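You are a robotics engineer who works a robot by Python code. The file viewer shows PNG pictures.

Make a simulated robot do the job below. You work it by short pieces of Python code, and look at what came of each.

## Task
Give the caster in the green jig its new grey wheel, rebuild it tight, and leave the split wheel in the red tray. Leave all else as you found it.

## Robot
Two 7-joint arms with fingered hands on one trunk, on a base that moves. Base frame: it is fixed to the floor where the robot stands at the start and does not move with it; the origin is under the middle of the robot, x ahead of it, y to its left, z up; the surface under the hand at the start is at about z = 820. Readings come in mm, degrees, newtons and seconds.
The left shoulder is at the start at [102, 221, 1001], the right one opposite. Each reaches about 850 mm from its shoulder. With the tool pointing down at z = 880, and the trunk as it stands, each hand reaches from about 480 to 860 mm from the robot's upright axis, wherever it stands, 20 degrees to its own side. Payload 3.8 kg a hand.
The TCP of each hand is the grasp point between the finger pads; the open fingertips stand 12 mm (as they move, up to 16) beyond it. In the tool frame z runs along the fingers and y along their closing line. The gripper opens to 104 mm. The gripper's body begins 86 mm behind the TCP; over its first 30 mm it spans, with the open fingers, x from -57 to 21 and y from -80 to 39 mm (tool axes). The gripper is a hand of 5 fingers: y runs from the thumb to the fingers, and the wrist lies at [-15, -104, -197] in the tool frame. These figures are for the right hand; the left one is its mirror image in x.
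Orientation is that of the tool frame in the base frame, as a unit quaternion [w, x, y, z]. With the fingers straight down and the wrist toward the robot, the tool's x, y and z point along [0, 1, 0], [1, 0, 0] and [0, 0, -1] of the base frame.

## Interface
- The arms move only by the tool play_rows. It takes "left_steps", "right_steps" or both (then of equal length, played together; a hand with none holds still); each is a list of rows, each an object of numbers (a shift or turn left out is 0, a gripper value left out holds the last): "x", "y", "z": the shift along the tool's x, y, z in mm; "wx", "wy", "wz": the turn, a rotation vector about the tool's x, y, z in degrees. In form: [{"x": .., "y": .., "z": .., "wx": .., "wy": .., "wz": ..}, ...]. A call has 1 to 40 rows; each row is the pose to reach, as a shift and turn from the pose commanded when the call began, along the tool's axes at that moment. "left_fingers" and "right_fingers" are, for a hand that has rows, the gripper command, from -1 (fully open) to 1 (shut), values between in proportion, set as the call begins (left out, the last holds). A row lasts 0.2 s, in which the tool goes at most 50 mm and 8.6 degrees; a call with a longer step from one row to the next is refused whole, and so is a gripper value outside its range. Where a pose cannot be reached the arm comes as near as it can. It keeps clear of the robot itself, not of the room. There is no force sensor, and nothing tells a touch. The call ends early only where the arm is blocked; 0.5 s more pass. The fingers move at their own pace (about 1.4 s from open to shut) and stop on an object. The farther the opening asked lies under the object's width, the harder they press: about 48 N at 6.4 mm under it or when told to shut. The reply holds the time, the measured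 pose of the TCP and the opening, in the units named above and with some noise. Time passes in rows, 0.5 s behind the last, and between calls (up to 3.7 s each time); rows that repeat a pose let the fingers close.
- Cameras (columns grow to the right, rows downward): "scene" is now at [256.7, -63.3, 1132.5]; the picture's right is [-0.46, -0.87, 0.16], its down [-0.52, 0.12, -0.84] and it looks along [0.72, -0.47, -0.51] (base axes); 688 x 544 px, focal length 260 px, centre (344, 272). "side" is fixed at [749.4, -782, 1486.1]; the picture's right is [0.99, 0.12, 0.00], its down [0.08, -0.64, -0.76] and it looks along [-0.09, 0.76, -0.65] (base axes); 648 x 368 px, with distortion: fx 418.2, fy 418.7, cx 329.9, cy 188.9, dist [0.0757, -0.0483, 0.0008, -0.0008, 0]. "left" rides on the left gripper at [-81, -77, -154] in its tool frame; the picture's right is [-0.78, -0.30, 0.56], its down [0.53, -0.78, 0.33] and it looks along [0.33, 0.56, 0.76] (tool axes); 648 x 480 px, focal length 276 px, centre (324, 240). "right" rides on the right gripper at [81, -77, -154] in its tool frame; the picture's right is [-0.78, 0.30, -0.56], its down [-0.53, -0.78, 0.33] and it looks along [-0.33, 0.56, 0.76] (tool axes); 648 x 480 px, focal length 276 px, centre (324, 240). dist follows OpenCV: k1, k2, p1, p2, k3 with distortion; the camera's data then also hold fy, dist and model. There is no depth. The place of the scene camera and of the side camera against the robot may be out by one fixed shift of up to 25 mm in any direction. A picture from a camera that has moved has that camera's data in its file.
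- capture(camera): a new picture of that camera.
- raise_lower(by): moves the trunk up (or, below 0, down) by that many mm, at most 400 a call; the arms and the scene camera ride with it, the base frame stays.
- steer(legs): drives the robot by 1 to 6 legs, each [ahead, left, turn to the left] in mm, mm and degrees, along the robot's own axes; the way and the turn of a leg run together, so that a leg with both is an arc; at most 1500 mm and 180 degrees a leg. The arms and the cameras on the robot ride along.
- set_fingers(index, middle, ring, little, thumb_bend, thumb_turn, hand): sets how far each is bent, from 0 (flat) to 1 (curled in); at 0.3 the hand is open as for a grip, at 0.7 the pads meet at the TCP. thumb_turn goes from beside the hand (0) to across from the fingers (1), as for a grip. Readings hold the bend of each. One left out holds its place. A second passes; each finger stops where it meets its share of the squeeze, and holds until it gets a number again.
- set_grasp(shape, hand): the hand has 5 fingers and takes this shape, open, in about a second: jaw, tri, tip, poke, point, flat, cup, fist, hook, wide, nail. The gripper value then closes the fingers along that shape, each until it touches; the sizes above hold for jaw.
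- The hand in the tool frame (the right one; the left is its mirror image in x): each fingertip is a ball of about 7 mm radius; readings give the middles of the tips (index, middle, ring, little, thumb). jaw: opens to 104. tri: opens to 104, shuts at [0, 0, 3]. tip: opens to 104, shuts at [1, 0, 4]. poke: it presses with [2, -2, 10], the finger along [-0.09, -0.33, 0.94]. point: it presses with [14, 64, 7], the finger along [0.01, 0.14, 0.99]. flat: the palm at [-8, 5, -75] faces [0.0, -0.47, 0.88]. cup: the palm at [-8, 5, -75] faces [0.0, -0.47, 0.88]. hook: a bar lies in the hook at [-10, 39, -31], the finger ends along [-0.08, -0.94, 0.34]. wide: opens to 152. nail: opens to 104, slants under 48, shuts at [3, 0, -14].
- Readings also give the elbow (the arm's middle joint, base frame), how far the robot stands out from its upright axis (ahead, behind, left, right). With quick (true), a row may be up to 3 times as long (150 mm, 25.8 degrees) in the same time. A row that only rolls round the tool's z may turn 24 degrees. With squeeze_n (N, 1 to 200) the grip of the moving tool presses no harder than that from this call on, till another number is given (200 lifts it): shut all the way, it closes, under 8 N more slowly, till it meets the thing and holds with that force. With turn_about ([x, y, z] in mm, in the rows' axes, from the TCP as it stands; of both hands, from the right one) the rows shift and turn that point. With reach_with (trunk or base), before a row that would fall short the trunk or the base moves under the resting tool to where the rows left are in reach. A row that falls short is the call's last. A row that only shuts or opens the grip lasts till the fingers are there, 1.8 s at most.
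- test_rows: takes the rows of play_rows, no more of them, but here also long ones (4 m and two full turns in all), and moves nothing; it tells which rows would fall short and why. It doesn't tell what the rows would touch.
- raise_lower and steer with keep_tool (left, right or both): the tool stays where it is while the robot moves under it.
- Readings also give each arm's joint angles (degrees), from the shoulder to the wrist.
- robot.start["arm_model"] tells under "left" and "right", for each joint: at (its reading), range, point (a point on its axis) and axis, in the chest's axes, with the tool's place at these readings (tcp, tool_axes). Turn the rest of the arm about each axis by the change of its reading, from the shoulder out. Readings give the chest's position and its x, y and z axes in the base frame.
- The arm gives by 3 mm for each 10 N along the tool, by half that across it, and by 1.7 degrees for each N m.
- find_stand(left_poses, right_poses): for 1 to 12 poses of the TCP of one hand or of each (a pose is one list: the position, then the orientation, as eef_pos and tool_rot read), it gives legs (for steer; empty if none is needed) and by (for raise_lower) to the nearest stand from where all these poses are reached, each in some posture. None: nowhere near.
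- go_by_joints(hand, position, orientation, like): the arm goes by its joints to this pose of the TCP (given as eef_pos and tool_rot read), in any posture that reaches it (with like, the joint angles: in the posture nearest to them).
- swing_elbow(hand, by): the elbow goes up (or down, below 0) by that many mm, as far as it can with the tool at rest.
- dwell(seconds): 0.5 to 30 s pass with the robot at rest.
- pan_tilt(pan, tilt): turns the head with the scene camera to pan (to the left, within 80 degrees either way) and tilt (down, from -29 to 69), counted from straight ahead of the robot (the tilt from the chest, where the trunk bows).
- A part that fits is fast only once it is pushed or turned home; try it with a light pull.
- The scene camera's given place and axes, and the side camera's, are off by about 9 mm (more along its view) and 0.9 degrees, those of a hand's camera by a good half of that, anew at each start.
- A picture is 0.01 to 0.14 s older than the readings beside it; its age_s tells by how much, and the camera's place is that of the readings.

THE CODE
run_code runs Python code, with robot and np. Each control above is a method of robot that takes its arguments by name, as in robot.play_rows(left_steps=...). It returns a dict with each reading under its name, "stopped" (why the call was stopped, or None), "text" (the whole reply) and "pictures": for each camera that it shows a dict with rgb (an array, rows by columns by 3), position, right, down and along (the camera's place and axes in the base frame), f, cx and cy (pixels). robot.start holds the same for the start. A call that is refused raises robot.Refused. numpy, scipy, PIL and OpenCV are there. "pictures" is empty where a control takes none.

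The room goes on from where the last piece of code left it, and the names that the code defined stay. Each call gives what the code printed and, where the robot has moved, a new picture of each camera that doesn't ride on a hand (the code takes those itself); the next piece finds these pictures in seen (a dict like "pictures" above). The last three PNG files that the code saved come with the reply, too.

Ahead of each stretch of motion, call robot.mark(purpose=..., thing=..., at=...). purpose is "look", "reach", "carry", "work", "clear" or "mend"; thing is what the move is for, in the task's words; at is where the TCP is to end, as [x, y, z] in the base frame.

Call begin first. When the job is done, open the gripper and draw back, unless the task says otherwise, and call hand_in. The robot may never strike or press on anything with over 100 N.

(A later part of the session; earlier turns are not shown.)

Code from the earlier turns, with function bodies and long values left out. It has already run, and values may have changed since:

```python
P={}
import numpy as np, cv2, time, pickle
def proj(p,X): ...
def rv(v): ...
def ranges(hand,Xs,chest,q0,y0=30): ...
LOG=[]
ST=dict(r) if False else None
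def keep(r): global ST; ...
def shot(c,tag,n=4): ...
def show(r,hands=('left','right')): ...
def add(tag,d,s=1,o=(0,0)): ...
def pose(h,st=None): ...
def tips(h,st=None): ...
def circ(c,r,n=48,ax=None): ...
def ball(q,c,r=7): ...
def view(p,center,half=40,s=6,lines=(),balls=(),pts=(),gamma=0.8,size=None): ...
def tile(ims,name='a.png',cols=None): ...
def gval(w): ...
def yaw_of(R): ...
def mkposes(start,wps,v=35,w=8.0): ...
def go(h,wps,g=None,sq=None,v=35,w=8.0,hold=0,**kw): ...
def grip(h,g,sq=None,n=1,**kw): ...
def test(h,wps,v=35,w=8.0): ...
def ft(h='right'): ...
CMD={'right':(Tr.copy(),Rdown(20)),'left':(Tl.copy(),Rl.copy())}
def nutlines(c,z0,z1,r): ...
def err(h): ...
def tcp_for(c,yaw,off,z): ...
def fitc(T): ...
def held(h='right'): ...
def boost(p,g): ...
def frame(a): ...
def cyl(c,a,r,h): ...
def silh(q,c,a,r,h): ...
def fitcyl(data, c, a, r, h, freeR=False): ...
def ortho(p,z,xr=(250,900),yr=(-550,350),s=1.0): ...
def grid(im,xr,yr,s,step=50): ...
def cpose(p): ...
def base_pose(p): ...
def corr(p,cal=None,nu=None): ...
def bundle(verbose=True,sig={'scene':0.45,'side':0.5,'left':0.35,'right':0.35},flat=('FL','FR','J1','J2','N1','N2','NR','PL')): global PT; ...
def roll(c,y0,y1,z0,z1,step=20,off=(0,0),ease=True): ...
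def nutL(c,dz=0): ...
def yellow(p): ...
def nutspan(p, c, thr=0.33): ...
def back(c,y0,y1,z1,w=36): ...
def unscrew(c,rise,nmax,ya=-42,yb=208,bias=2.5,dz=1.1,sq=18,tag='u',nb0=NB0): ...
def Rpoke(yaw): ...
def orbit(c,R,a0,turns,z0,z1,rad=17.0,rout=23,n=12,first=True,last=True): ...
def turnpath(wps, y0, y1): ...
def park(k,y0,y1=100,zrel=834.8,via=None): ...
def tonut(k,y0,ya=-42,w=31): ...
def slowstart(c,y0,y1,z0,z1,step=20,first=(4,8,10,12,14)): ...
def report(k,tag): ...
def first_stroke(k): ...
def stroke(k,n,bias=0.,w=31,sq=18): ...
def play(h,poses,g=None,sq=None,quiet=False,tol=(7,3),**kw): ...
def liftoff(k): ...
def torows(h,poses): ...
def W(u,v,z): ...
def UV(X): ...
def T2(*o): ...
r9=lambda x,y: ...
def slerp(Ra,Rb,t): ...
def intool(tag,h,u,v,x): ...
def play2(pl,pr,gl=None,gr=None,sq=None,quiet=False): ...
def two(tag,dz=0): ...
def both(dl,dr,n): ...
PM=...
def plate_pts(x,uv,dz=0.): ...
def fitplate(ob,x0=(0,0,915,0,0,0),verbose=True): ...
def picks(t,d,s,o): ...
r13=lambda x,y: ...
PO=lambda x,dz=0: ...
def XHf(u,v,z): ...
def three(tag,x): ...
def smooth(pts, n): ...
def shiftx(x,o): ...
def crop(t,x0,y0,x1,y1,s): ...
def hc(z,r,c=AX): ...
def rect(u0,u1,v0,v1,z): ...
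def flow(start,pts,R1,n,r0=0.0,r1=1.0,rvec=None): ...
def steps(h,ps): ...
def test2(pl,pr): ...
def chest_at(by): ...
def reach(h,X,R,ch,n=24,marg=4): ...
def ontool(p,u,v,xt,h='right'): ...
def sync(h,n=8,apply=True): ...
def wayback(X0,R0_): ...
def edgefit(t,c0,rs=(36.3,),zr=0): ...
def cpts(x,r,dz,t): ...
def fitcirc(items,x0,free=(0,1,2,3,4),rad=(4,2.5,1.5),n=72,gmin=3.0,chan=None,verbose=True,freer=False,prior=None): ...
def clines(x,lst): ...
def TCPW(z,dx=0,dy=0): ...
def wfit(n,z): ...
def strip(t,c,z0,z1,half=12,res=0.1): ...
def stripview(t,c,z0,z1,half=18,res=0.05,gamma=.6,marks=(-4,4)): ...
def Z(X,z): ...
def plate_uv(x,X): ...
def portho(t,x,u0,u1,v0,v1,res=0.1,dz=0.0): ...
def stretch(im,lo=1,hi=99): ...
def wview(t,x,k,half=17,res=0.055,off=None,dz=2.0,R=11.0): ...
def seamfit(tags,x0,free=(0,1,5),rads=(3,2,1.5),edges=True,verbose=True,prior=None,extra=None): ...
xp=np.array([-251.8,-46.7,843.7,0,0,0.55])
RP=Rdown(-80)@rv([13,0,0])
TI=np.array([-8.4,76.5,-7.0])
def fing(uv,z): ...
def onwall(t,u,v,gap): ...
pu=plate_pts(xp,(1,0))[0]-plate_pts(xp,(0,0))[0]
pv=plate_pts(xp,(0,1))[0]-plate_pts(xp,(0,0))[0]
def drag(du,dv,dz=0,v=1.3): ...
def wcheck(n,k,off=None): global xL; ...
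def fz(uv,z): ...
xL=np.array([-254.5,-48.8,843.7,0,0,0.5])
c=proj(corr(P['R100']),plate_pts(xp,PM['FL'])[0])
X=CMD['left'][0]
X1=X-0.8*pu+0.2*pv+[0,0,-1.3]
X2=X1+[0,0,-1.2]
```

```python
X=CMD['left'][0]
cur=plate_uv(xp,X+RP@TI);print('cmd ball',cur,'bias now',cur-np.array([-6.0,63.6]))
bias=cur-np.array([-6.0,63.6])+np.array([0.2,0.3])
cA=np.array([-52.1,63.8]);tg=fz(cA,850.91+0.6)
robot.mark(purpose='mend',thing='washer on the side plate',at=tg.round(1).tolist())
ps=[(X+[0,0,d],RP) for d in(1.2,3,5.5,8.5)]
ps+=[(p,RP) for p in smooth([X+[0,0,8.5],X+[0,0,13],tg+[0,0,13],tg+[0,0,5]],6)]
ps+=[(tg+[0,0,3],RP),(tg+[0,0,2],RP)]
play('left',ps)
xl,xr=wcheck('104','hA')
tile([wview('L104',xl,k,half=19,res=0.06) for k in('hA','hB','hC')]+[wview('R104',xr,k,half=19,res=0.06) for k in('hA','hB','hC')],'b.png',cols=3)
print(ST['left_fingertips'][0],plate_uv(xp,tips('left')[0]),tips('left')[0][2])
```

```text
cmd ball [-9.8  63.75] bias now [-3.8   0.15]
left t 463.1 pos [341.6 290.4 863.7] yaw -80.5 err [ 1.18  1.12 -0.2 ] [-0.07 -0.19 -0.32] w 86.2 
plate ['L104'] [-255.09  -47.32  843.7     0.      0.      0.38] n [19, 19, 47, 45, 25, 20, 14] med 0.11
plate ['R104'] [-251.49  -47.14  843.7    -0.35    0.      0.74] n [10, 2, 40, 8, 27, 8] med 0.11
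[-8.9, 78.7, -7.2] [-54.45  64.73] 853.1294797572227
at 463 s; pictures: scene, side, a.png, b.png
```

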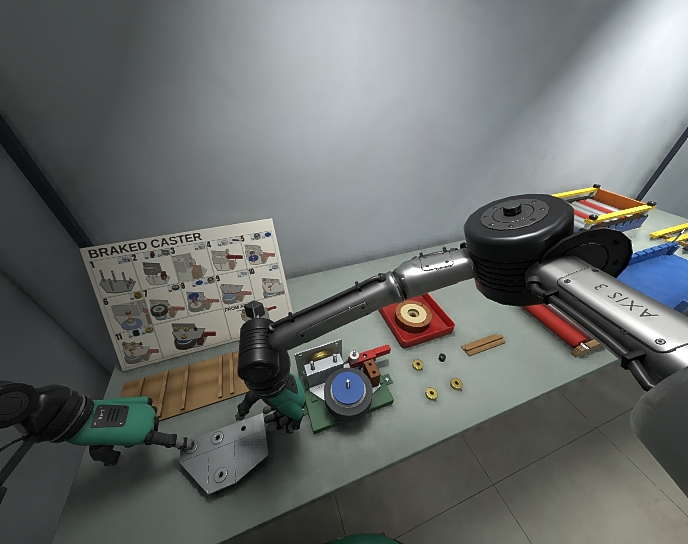

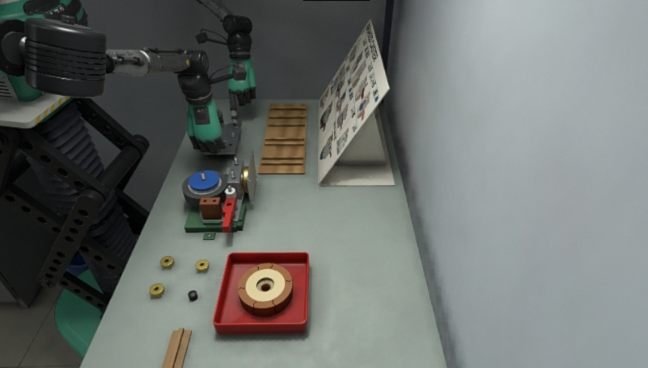

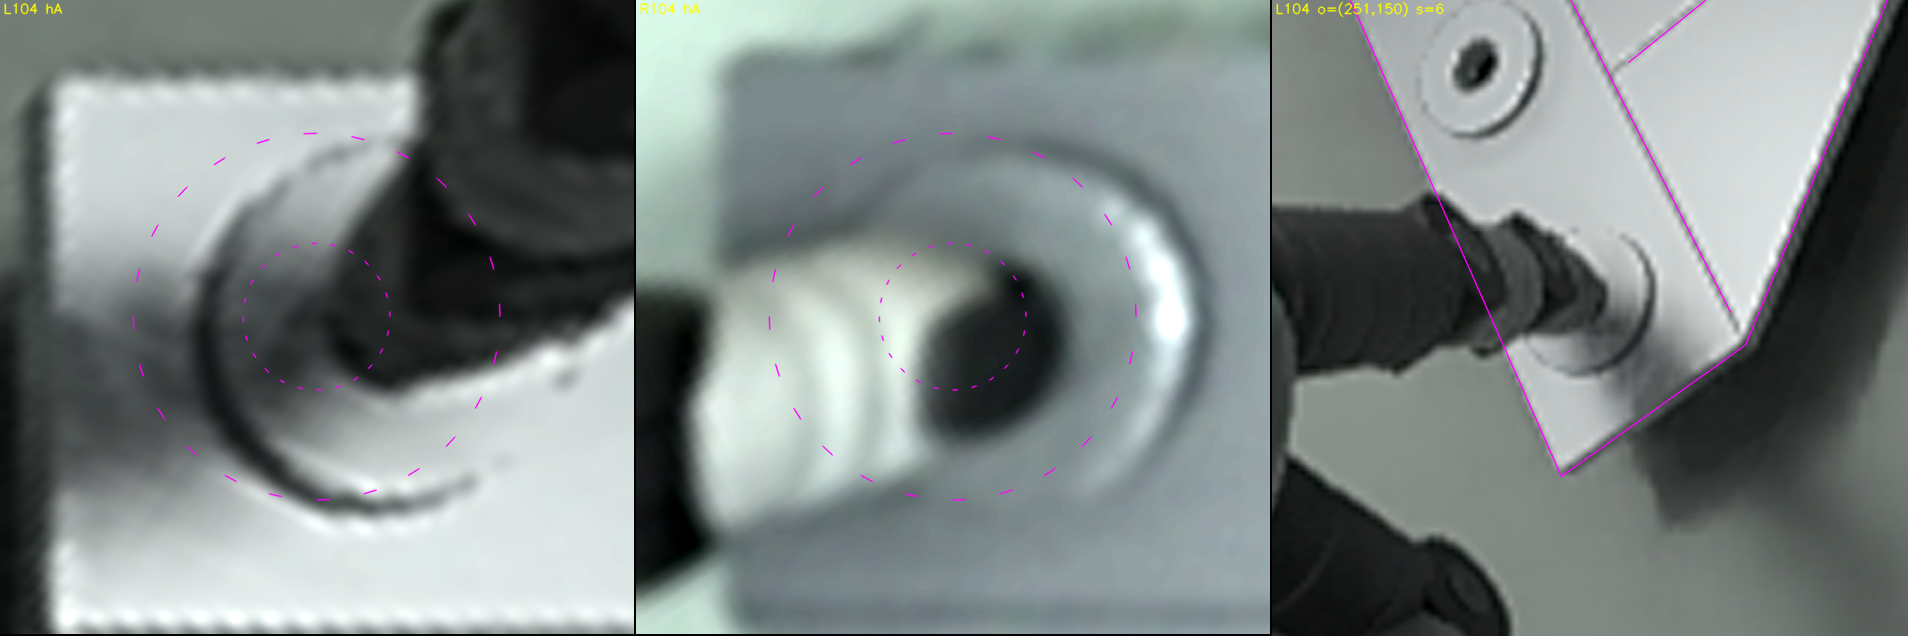

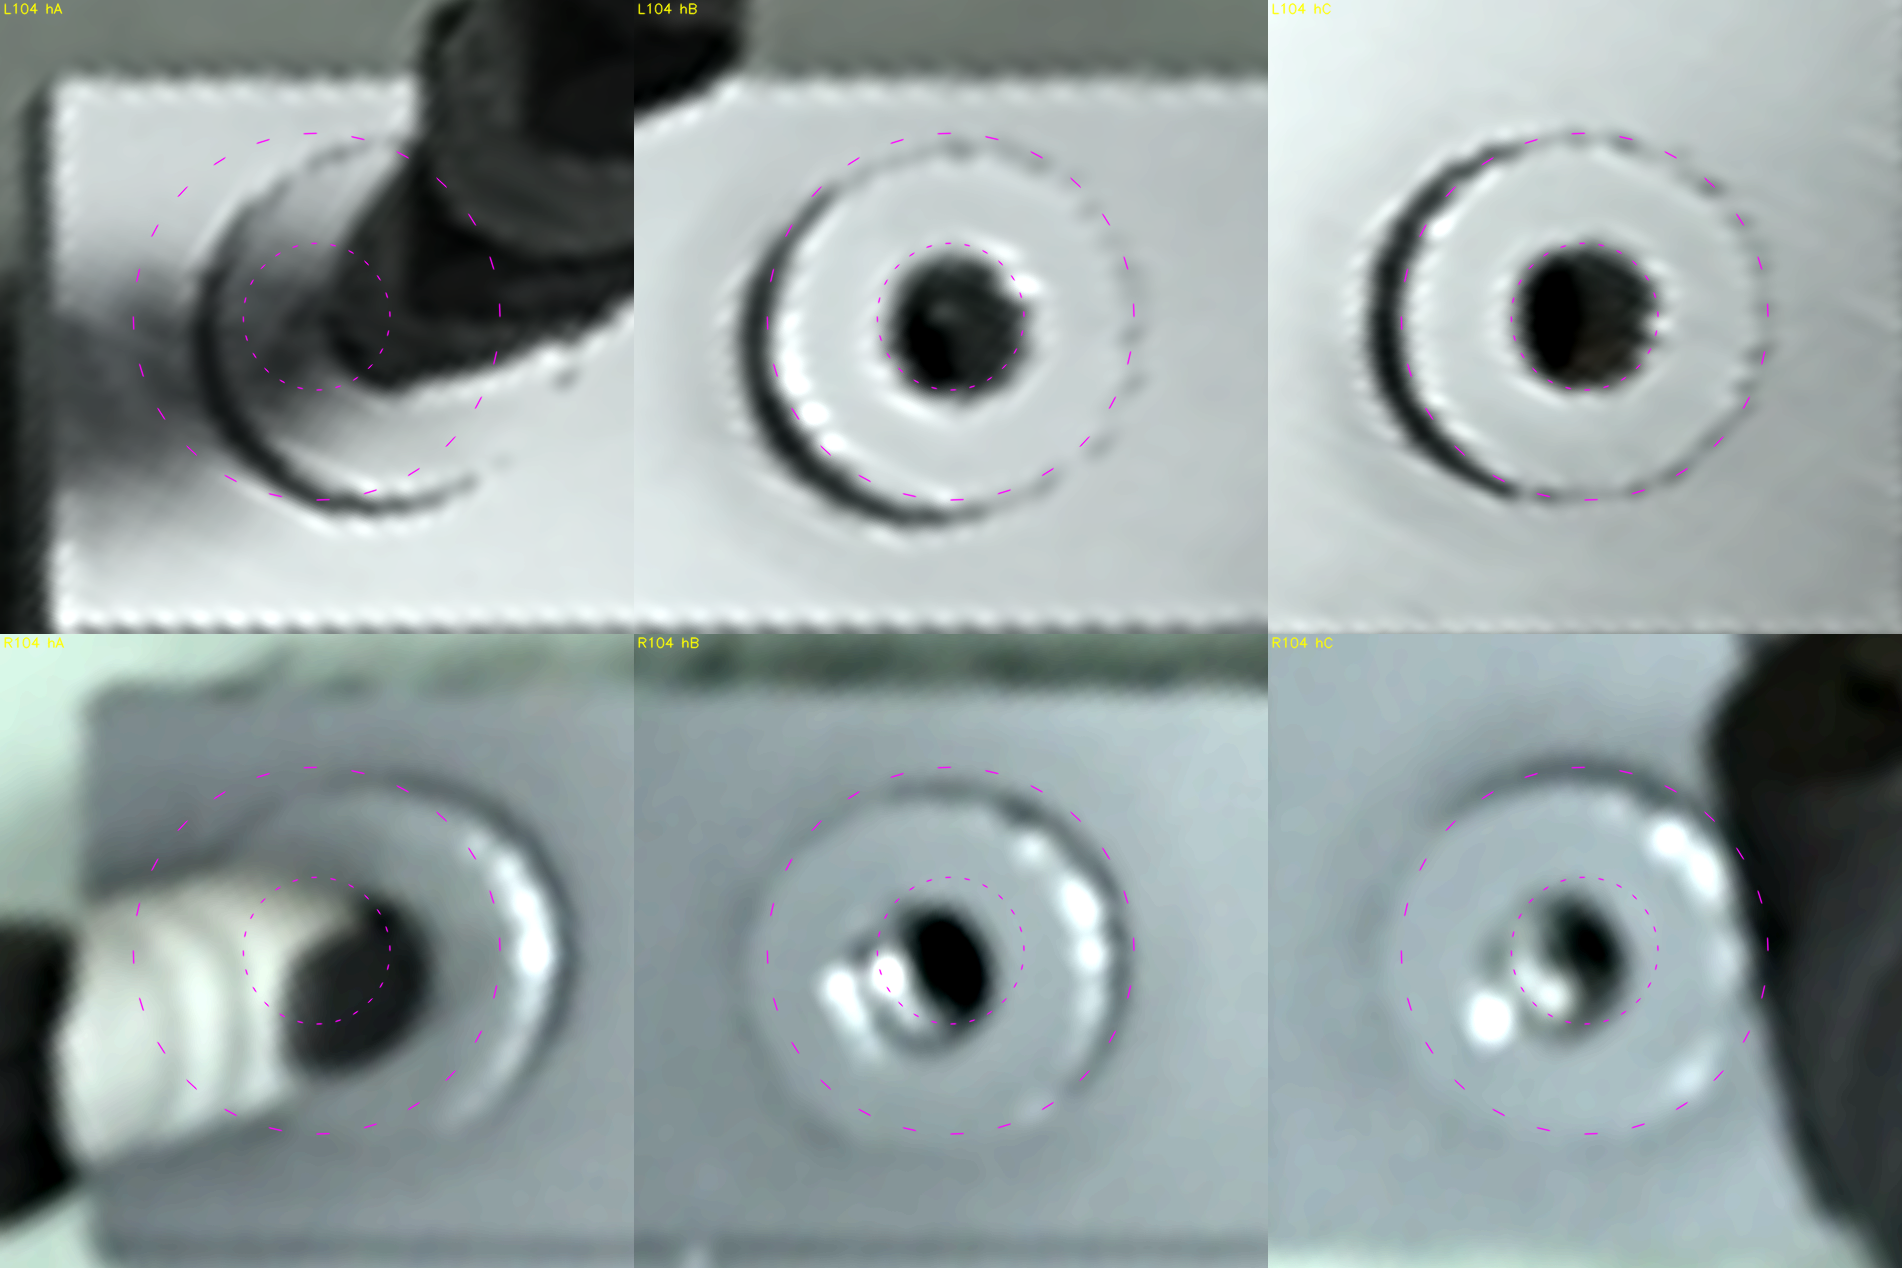

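```python
X=CMD['left'][0];X1=X+0.4*pu+[0,0,-1.2];X2=X1+[0,0,-0.9]
play('left',[(X1,RP),(X2,RP)]+[(X2-d*pu,RP) for d in(0.7,1.7,2.7,3.4)])
xl,xr=wcheck('105','hA')
print(ST['left_fingertips'][0],plate_uv(xp,tips('left')[0]),tips('left')[0][2])
```

```text
left t 464.7 pos [340.1 292.1 860.8] yaw -80.5 err [ 0.14 -0.14 -1.  ] [-0.07 -0.19 -0.32] w 86.2 
plate ['L105'] [-255.38  -48.68  843.7     0.      0.      0.33] n [19, 19, 47, 46, 24, 20, 14] med 0.12
plate ['R105'] [-251.37  -47.22  843.7    -0.48    0.      0.79] n [13, 3, 39, 8, 27, 11] med 0.12
[-8.2, 77.8, -7.3] [-57.23  64.19] 850.5298822522115
at 465 s; pictures: scene, side, a.png
```

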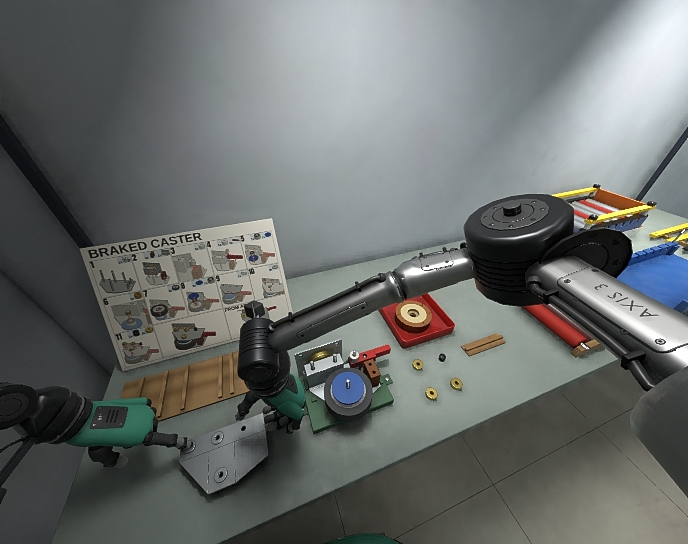

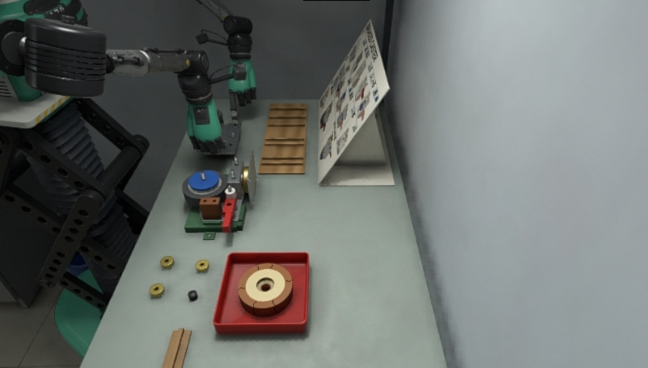

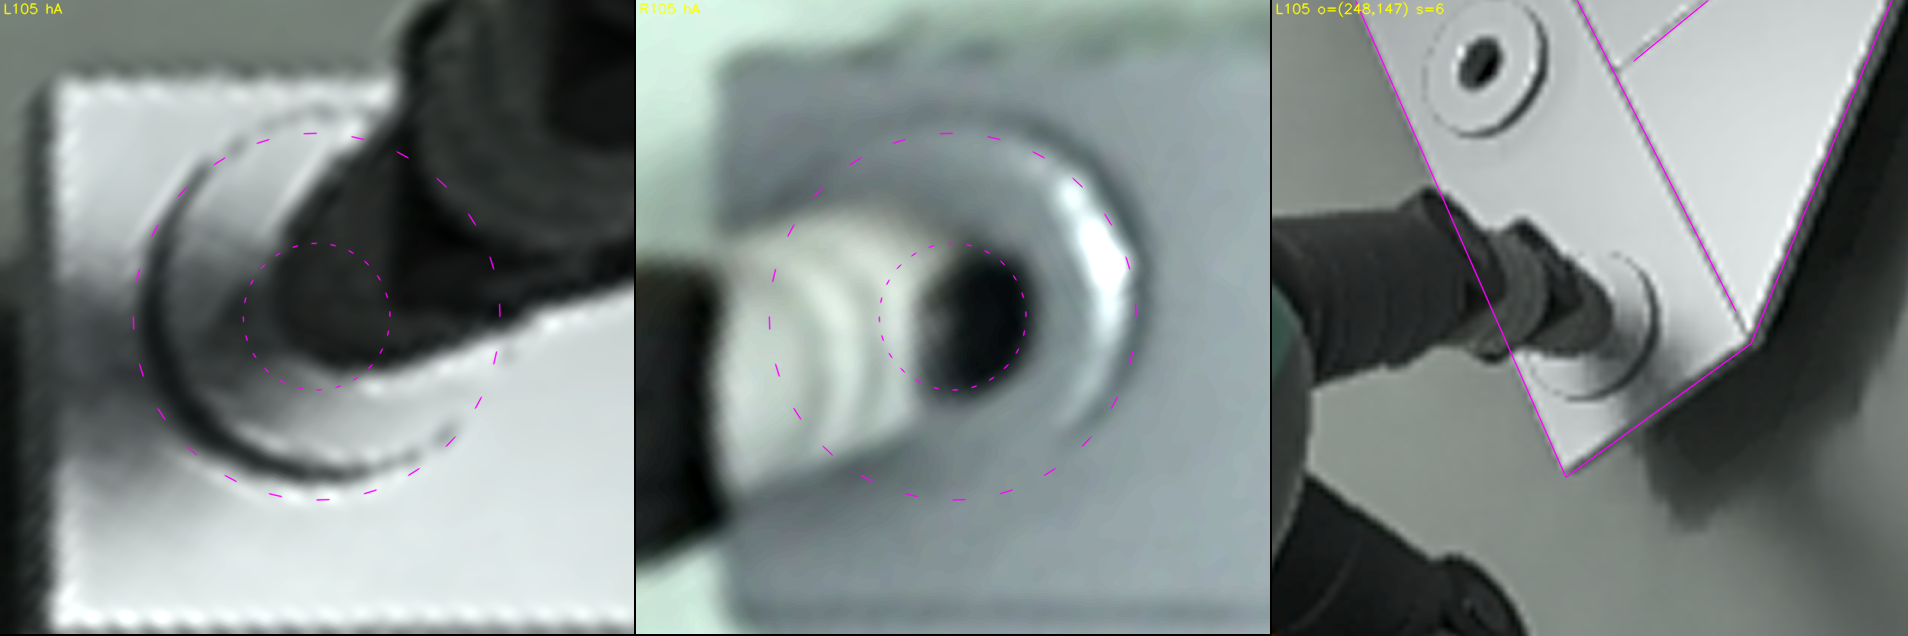

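```python
drag(-0.7,-1.8,0,v=0.7)
xl,xr=wcheck('106','hA')
```

```text
left t 465.8 pos [338.3 290.9 861.3] yaw -80.4 err [ 0.23 -1.76 -0.5 ] [-0.31 -0.11 -0.19] w 80.8 
tip [-8.3, 73.0, -4.1] 0.19 [-61.65  62.19] 849.273755435185
plate ['L106'] [-253.66  -48.25  843.7     0.      0.      0.98] n [19, 19, 47, 43, 2, 16, 14] med 0.19
plate ['R106'] [-251.15  -47.24  843.7    -0.45    0.     -0.01] n [12, 1, 43, 8, 27, 8] med 0.13
at 466 s; pictures: scene, side, a.png
```

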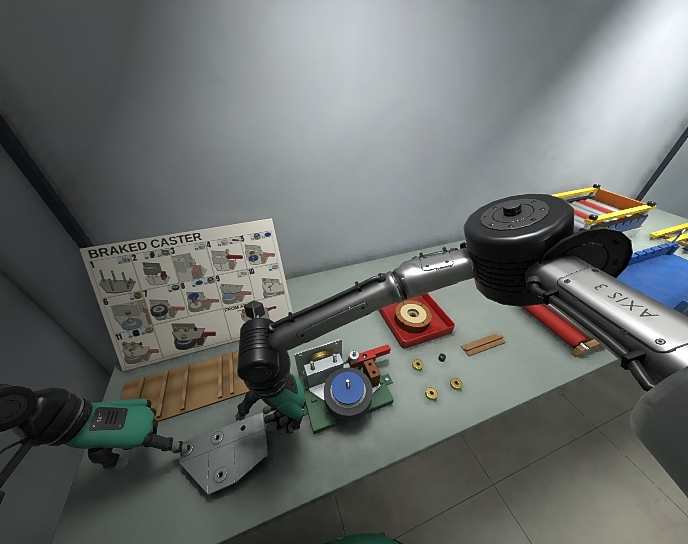

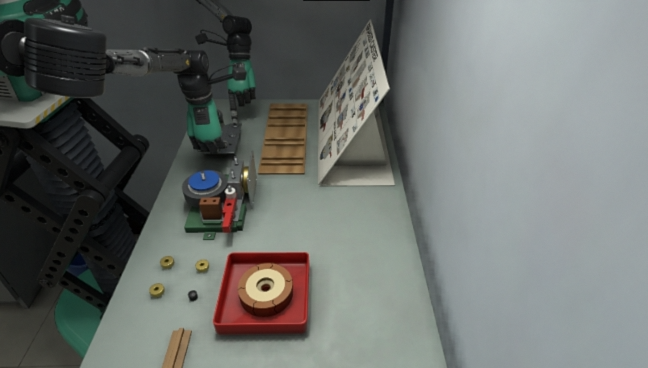

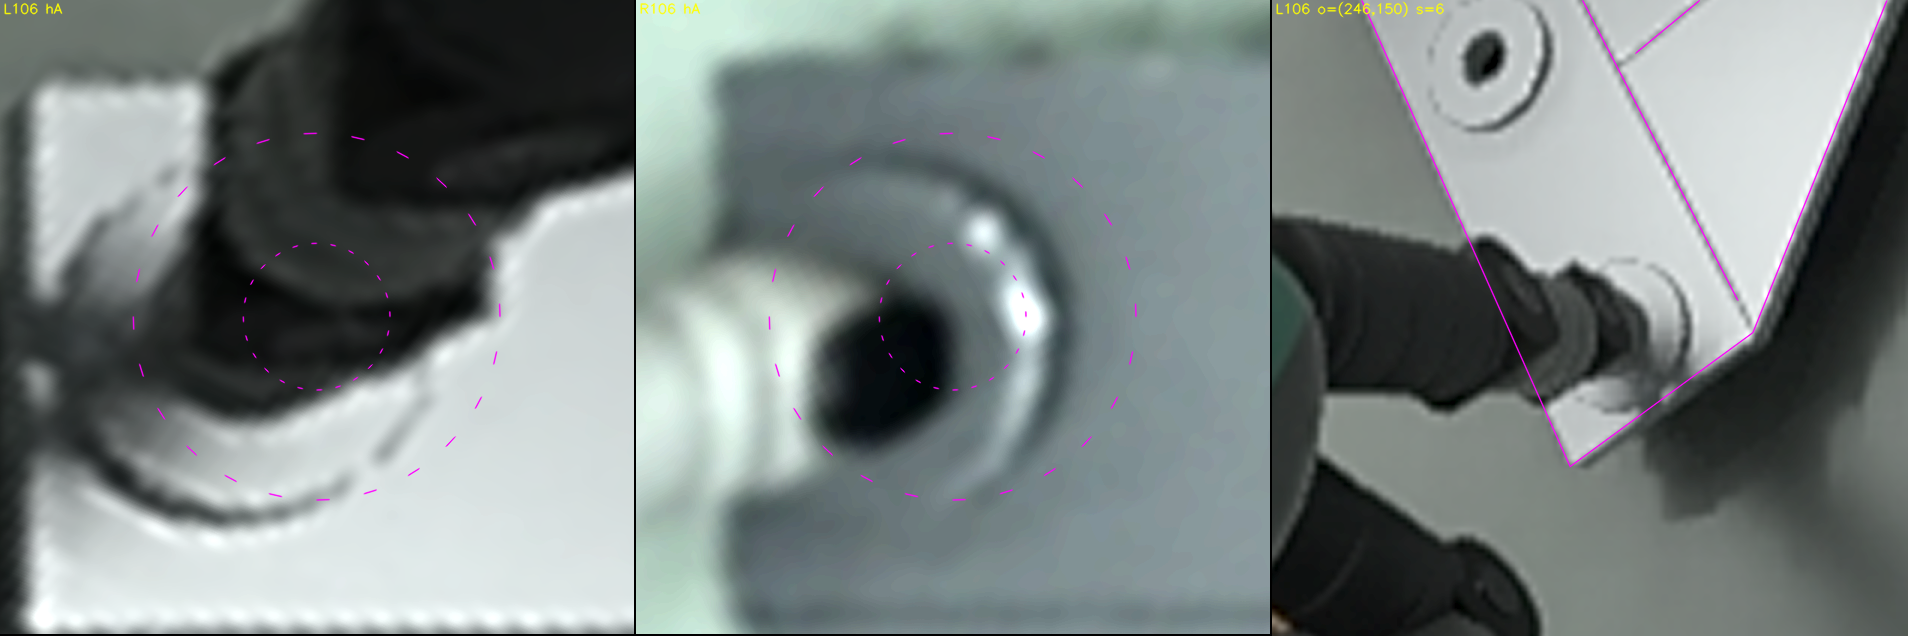

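```python
xl,xr=wcheck('107','hA')
r=robot.capture(camera='left');print({k:r[k] for k in r if k in('time','left_eef_pos','left_bend','left_fingertips')})
a=seamfit(['R107'],xp,rads=(2.5,1.5),free=(0,1,2,3,4,5),prior=(xp,[2,2,.3,3,3,2]))
for k in('FL','FR','N1'):print(k,plate_pts(a,PM[k])[0])
print(type(LOG),len(LOG))
for e in LOG[-30:]:
    try: print(e['time'],e['left_eef_pos'],e['left_bend'][0],e['left_fingertips'][0])
    except Exception as ex: print(type(e),ex);break
```

```text
plate ['L107'] [-253.64  -48.25  843.7     0.      0.      0.97] n [19, 19, 47, 43, 2, 19, 14] med 0.19
plate ['R107'] [-251.19  -47.21  843.7    -0.37    0.     -0.02] n [13, 2, 43, 8, 27, 9] med 0.11
{}
plate ['R107'] [-251.35  -47.2   843.72   -0.31   -0.33    0.08] n [13, 2, 45, 8, 27, 9] med 0.11
FL [358.04 229.8  842.88]
FR [380.01  80.01 843.76]
N1 [274.06 122.99 843.96]
<class 'list'> 0
at 466 s; pictures: a.png
```

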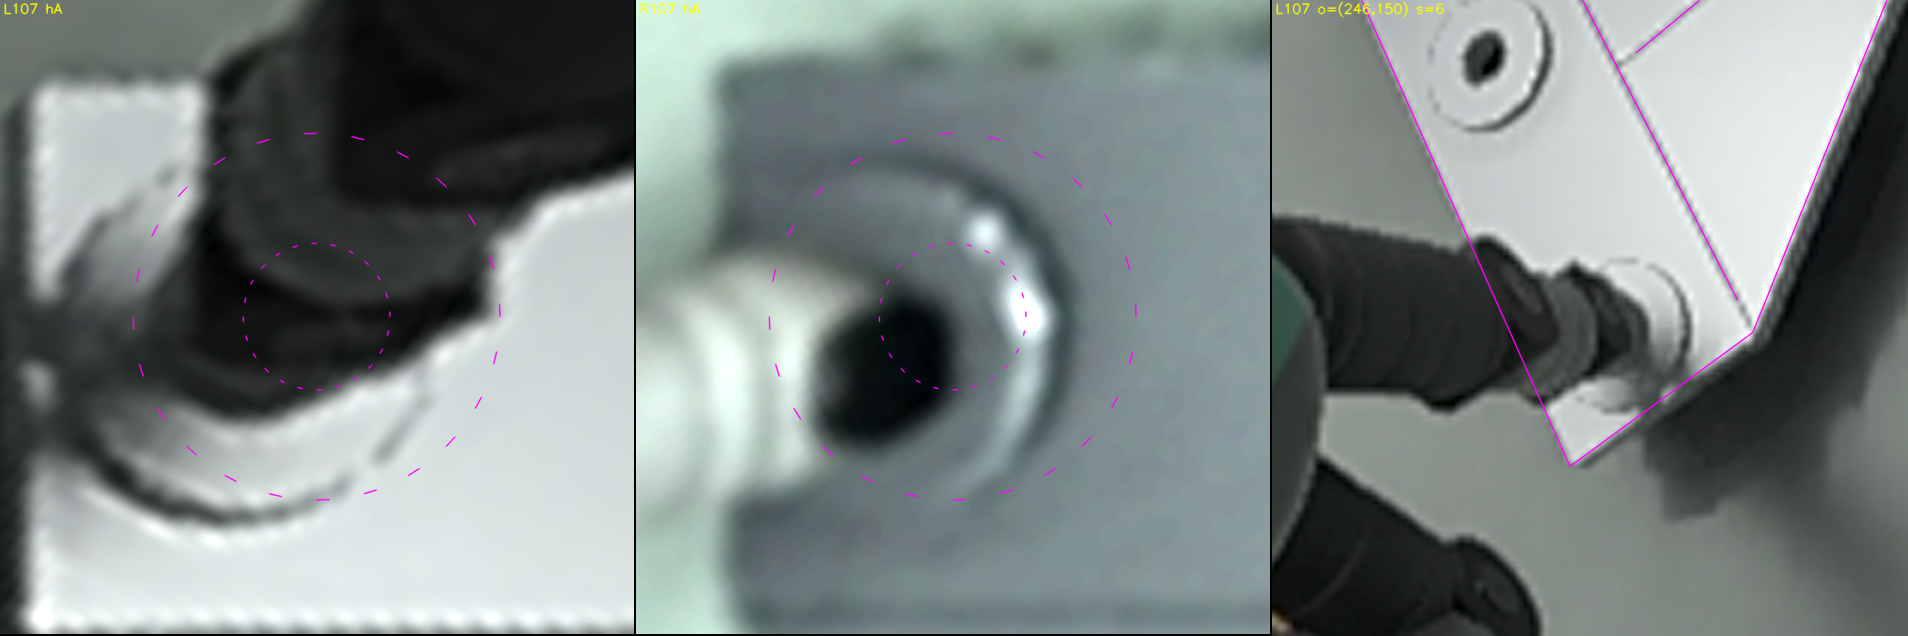

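```python
X=CMD['left'][0]
play('left',[(X+[0,0,0.5],RP),(X+[0,0,1.0],RP),(X+[0,0,1.0],RP)])
print(ST['left_fingertips'][0],ST['left_bend'][0],plate_uv(xp,tips('left')[0]),tips('left')[0][2])
xl,xr=wcheck('108','hA')
a=seamfit(['R108'],xp,rads=(2.5,1.5),free=(0,1,2,3,4,5),prior=(xp,[2,2,.3,3,3,2]))
for k in('FL','FR','N1'):print(k,plate_pts(a,PM[k])[0])
```

```text
left t 466.9 pos [338.  291.6 862. ] yaw -80.4 err [-0.07 -1.06 -0.8 ] [-0.07 -0.2  -0.21] w 87.2 
[-9.5, 79.5, -8.2] 0.15 [-55.16  60.93] 852.2235843801535
plate ['L108'] [-253.67  -47.82  843.7     0.      0.      0.33] n [19, 19, 47, 42, 23, 20, 14] med 0.15
plate ['R108'] [-251.46  -47.16  843.7    -0.32    0.      0.76] n [11, 2, 39, 8, 27, 11] med 0.13
plate ['R108'] [-250.9   -47.16  843.73   -0.38    1.13    0.3 ] n [16, 3, 41, 8, 27, 11] med 0.11
FL [357.83 229.62 844.62]
FR [380.37  79.94 841.63]
N1 [274.25 122.49 843.43]
at 467 s; pictures: scene, side, a.png
```

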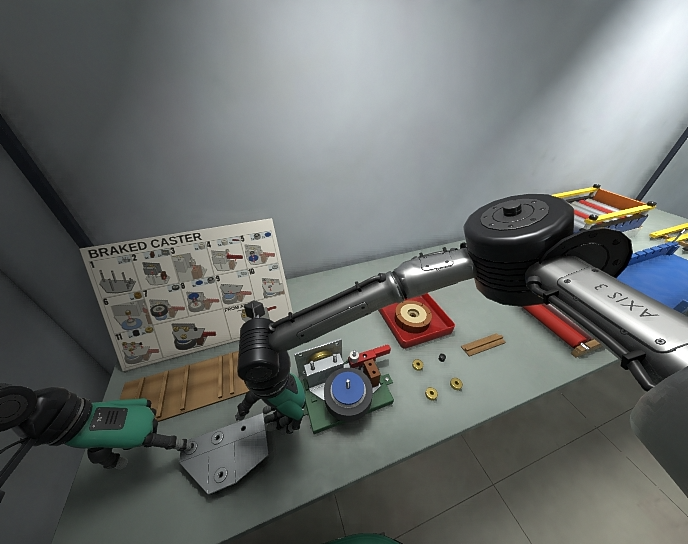

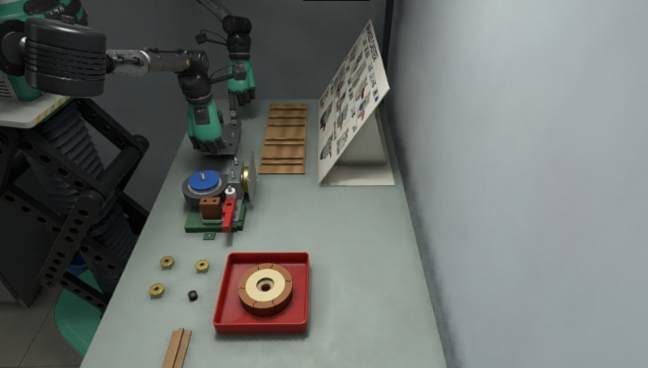

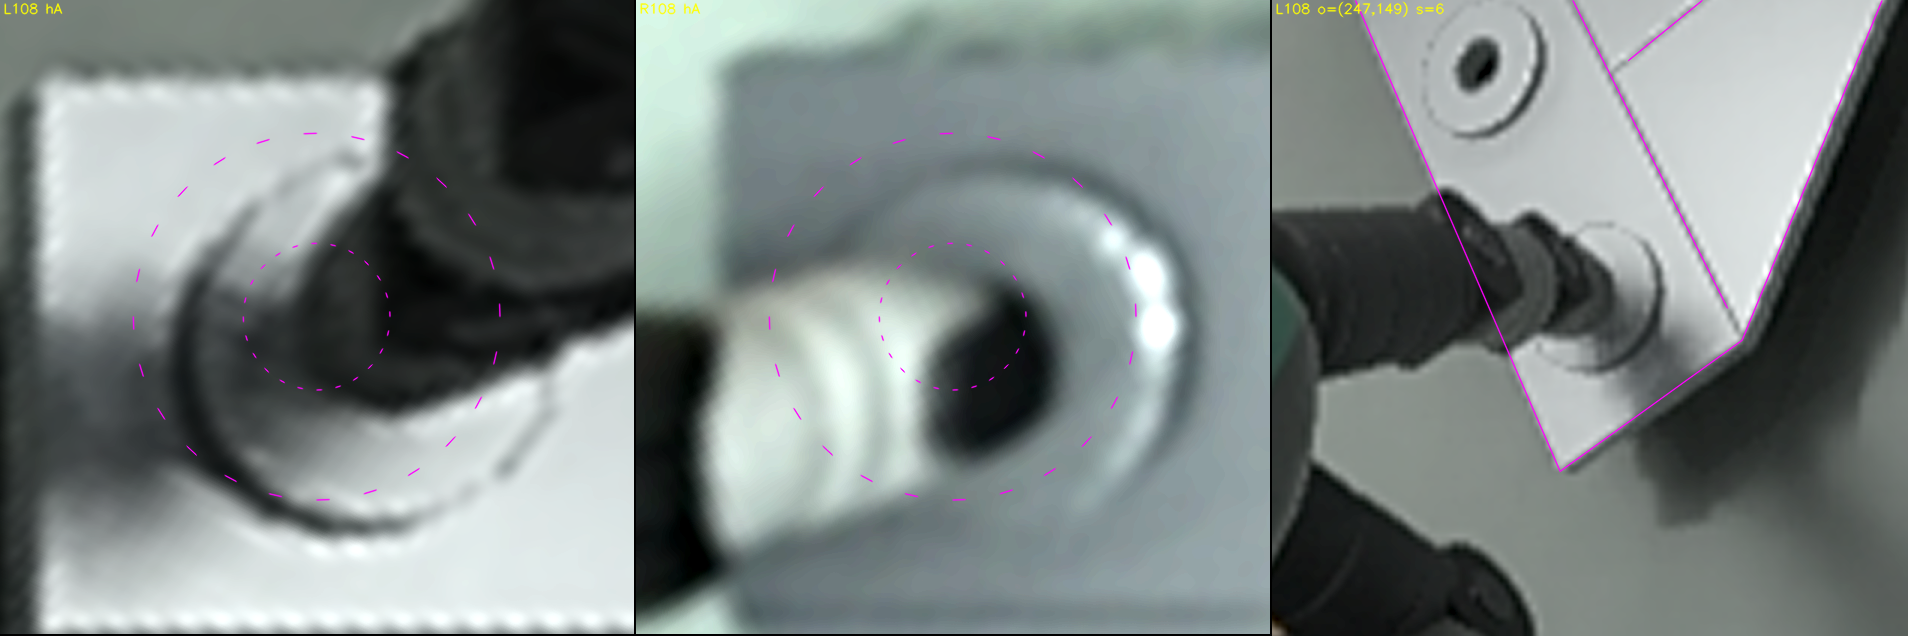

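```python
for i in range(2):
    keep(robot.dwell(seconds=0.5));print(ST['time'],ST['left_eef_pos'],ST['left_fingertips'][0],ST['left_bend'],ST['right_fingertips'],ST['right_bend'])
xl,xr=wcheck('109','hA')
```

```text
467.4 [338.1, 291.6, 862.1] [-9.6, 77.9, -7.0] [0.15, 1.0, 1.0, 1.0, 0.58, 1.0] [[6.7, 10.2, 3.9], [-10.8, 10.8, 3.4], [-26.4, 12.0, 0.9], [-43.0, 27.8, -11.2], [-1.0, -40.3, 2.6]] [0.68, 0.67, 0.66, 0.56, 0.53, 1.0]
467.9 [338.1, 291.6, 862.0] [-9.6, 77.9, -7.0] [0.15, 1.0, 1.0, 1.0, 0.58, 1.0] [[6.7, 10.2, 3.9], [-10.8, 10.8, 3.4], [-26.4, 12.0, 0.9], [-43.0, 27.8, -11.2], [-1.0, -40.3, 2.6]] [0.68, 0.67, 0.66, 0.56, 0.53, 1.0]
plate ['L109'] [-253.88  -47.96  843.7     0.      0.      0.32] n [19, 19, 46, 46, 25, 20, 14] med 0.10
plate ['R109'] [-251.49  -47.13  843.7    -0.25    0.      0.71] n [8, 2, 43, 8, 27, 6] med 0.10
at 468 s; pictures: scene, side, a.png
```

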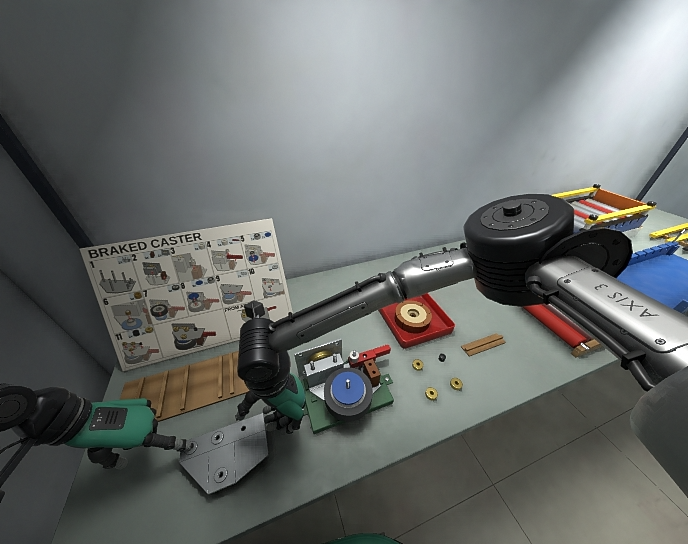

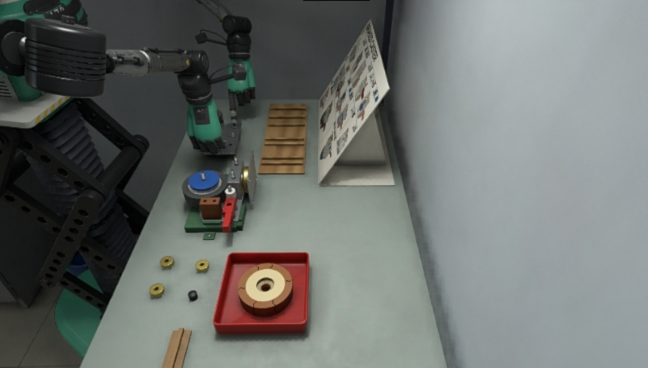

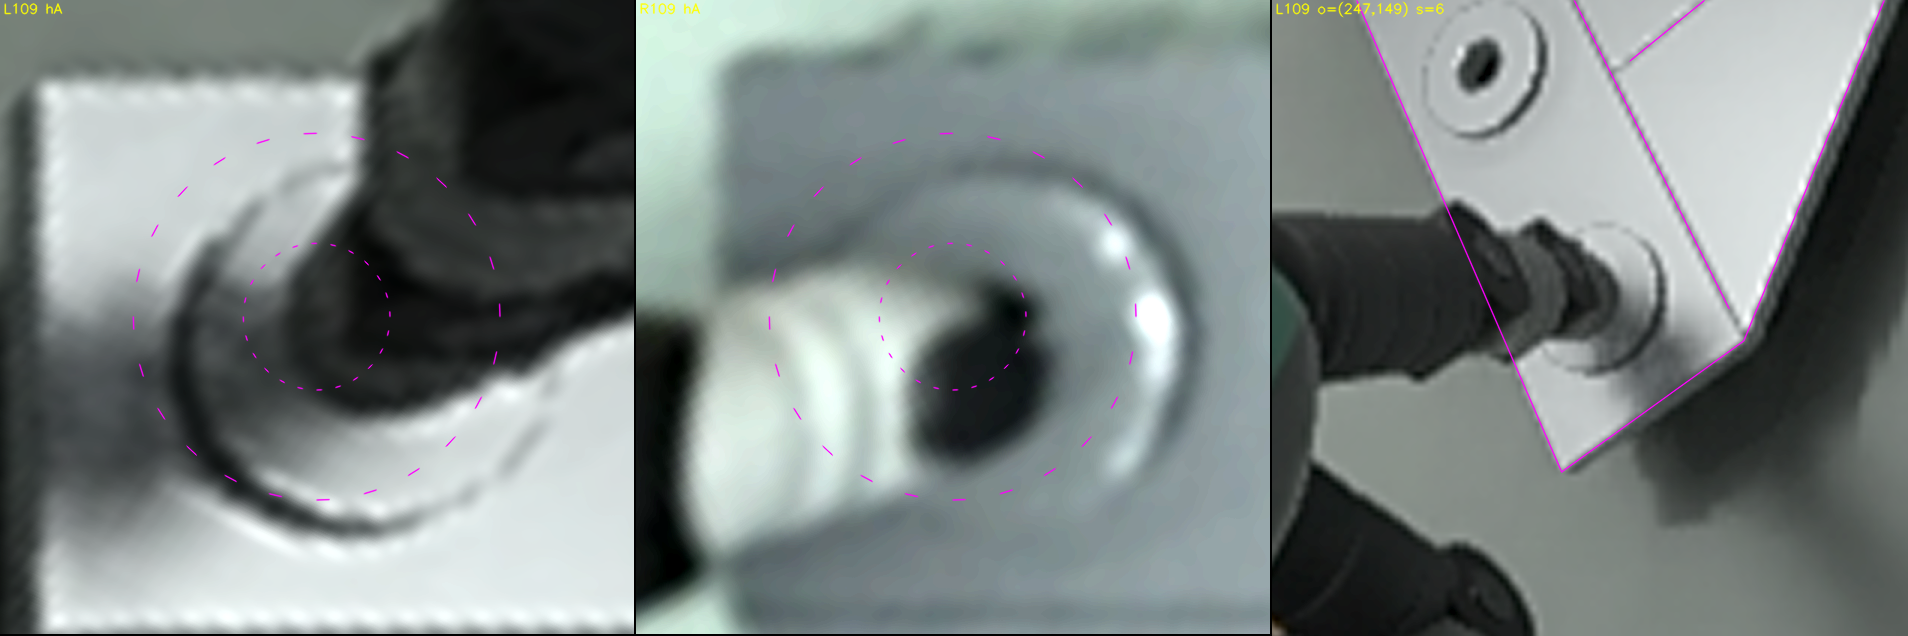

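```python
drag(-2.8,1.5,0,v=0.85)
xl,xr=wcheck('110','hA')
```

```text
left t 469.2 pos [339.1 294.7 864. ] yaw -80.4 err [-0.03 -0.95  1.2 ] [-0.07 -0.2  -0.21] w 86.1 
tip [-8.8, 78.2, -7.6] 0.17 [-59.47  63.17] 853.9310305790488
plate ['L110'] [-253.56  -48.33  843.7     0.      0.      0.29] n [19, 19, 47, 48, 24, 20, 14] med 0.11
plate ['R110'] [-251.48  -47.17  843.7    -0.37    0.      0.76] n [8, 2, 39, 8, 27, 9] med 0.11
at 469 s; pictures: scene, side, a.png
```

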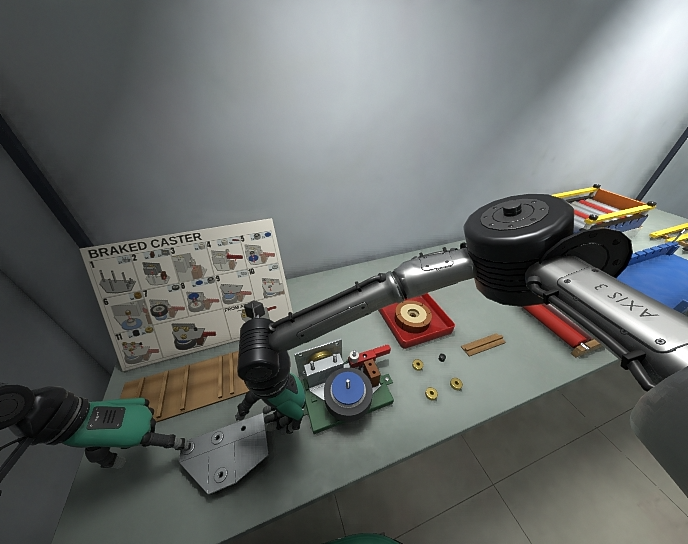

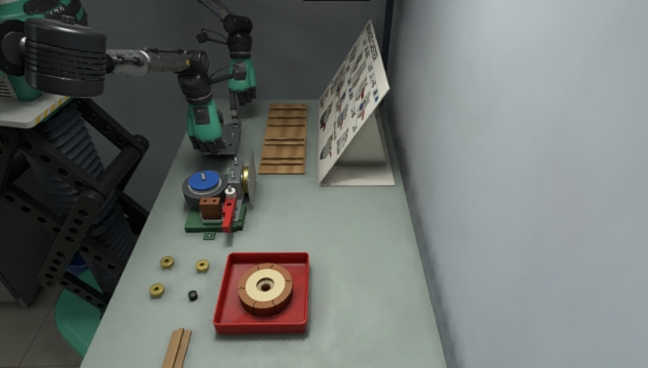

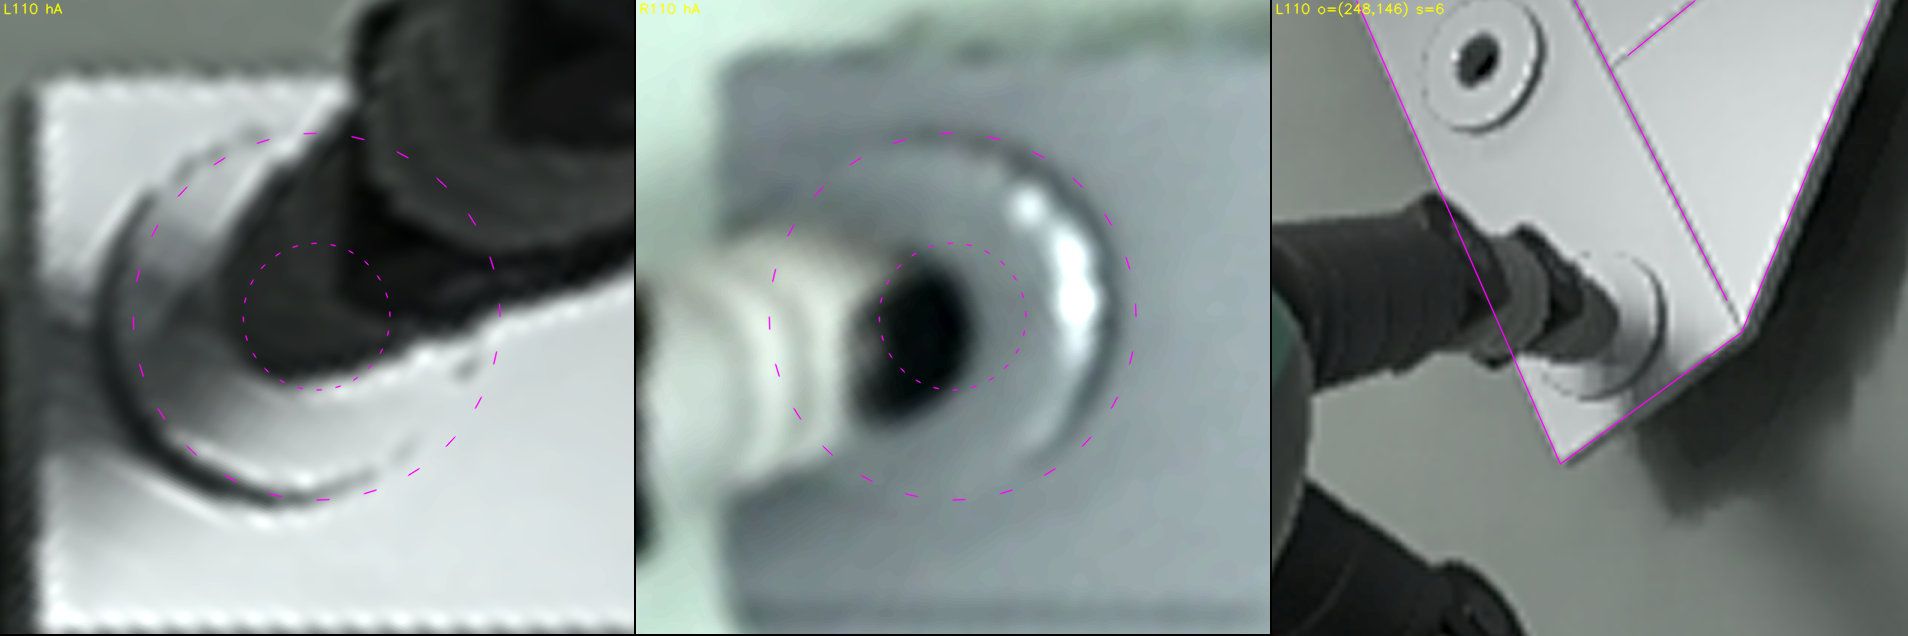

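```python
keep(robot.dwell(seconds=0.6));print(ST['time'],ST['left_eef_pos'],ST['left_fingertips'][0],ST['left_bend'])
xl,xr=wcheck('111','hA')
```

```text
469.8 [339.0, 294.7, 864.0] [-8.8, 78.2, -7.6] [0.15, 1.0, 1.0, 1.0, 0.58, 1.0]
plate ['L111'] [-253.54  -48.28  843.7     0.      0.      0.3 ] n [19, 19, 47, 47, 23, 20, 14] med 0.11
plate ['R111'] [-251.46  -47.17  843.7    -0.4     0.      0.75] n [11, 2, 38, 8, 27, 9] med 0.12
at 470 s; pictures: scene, side, a.png
```

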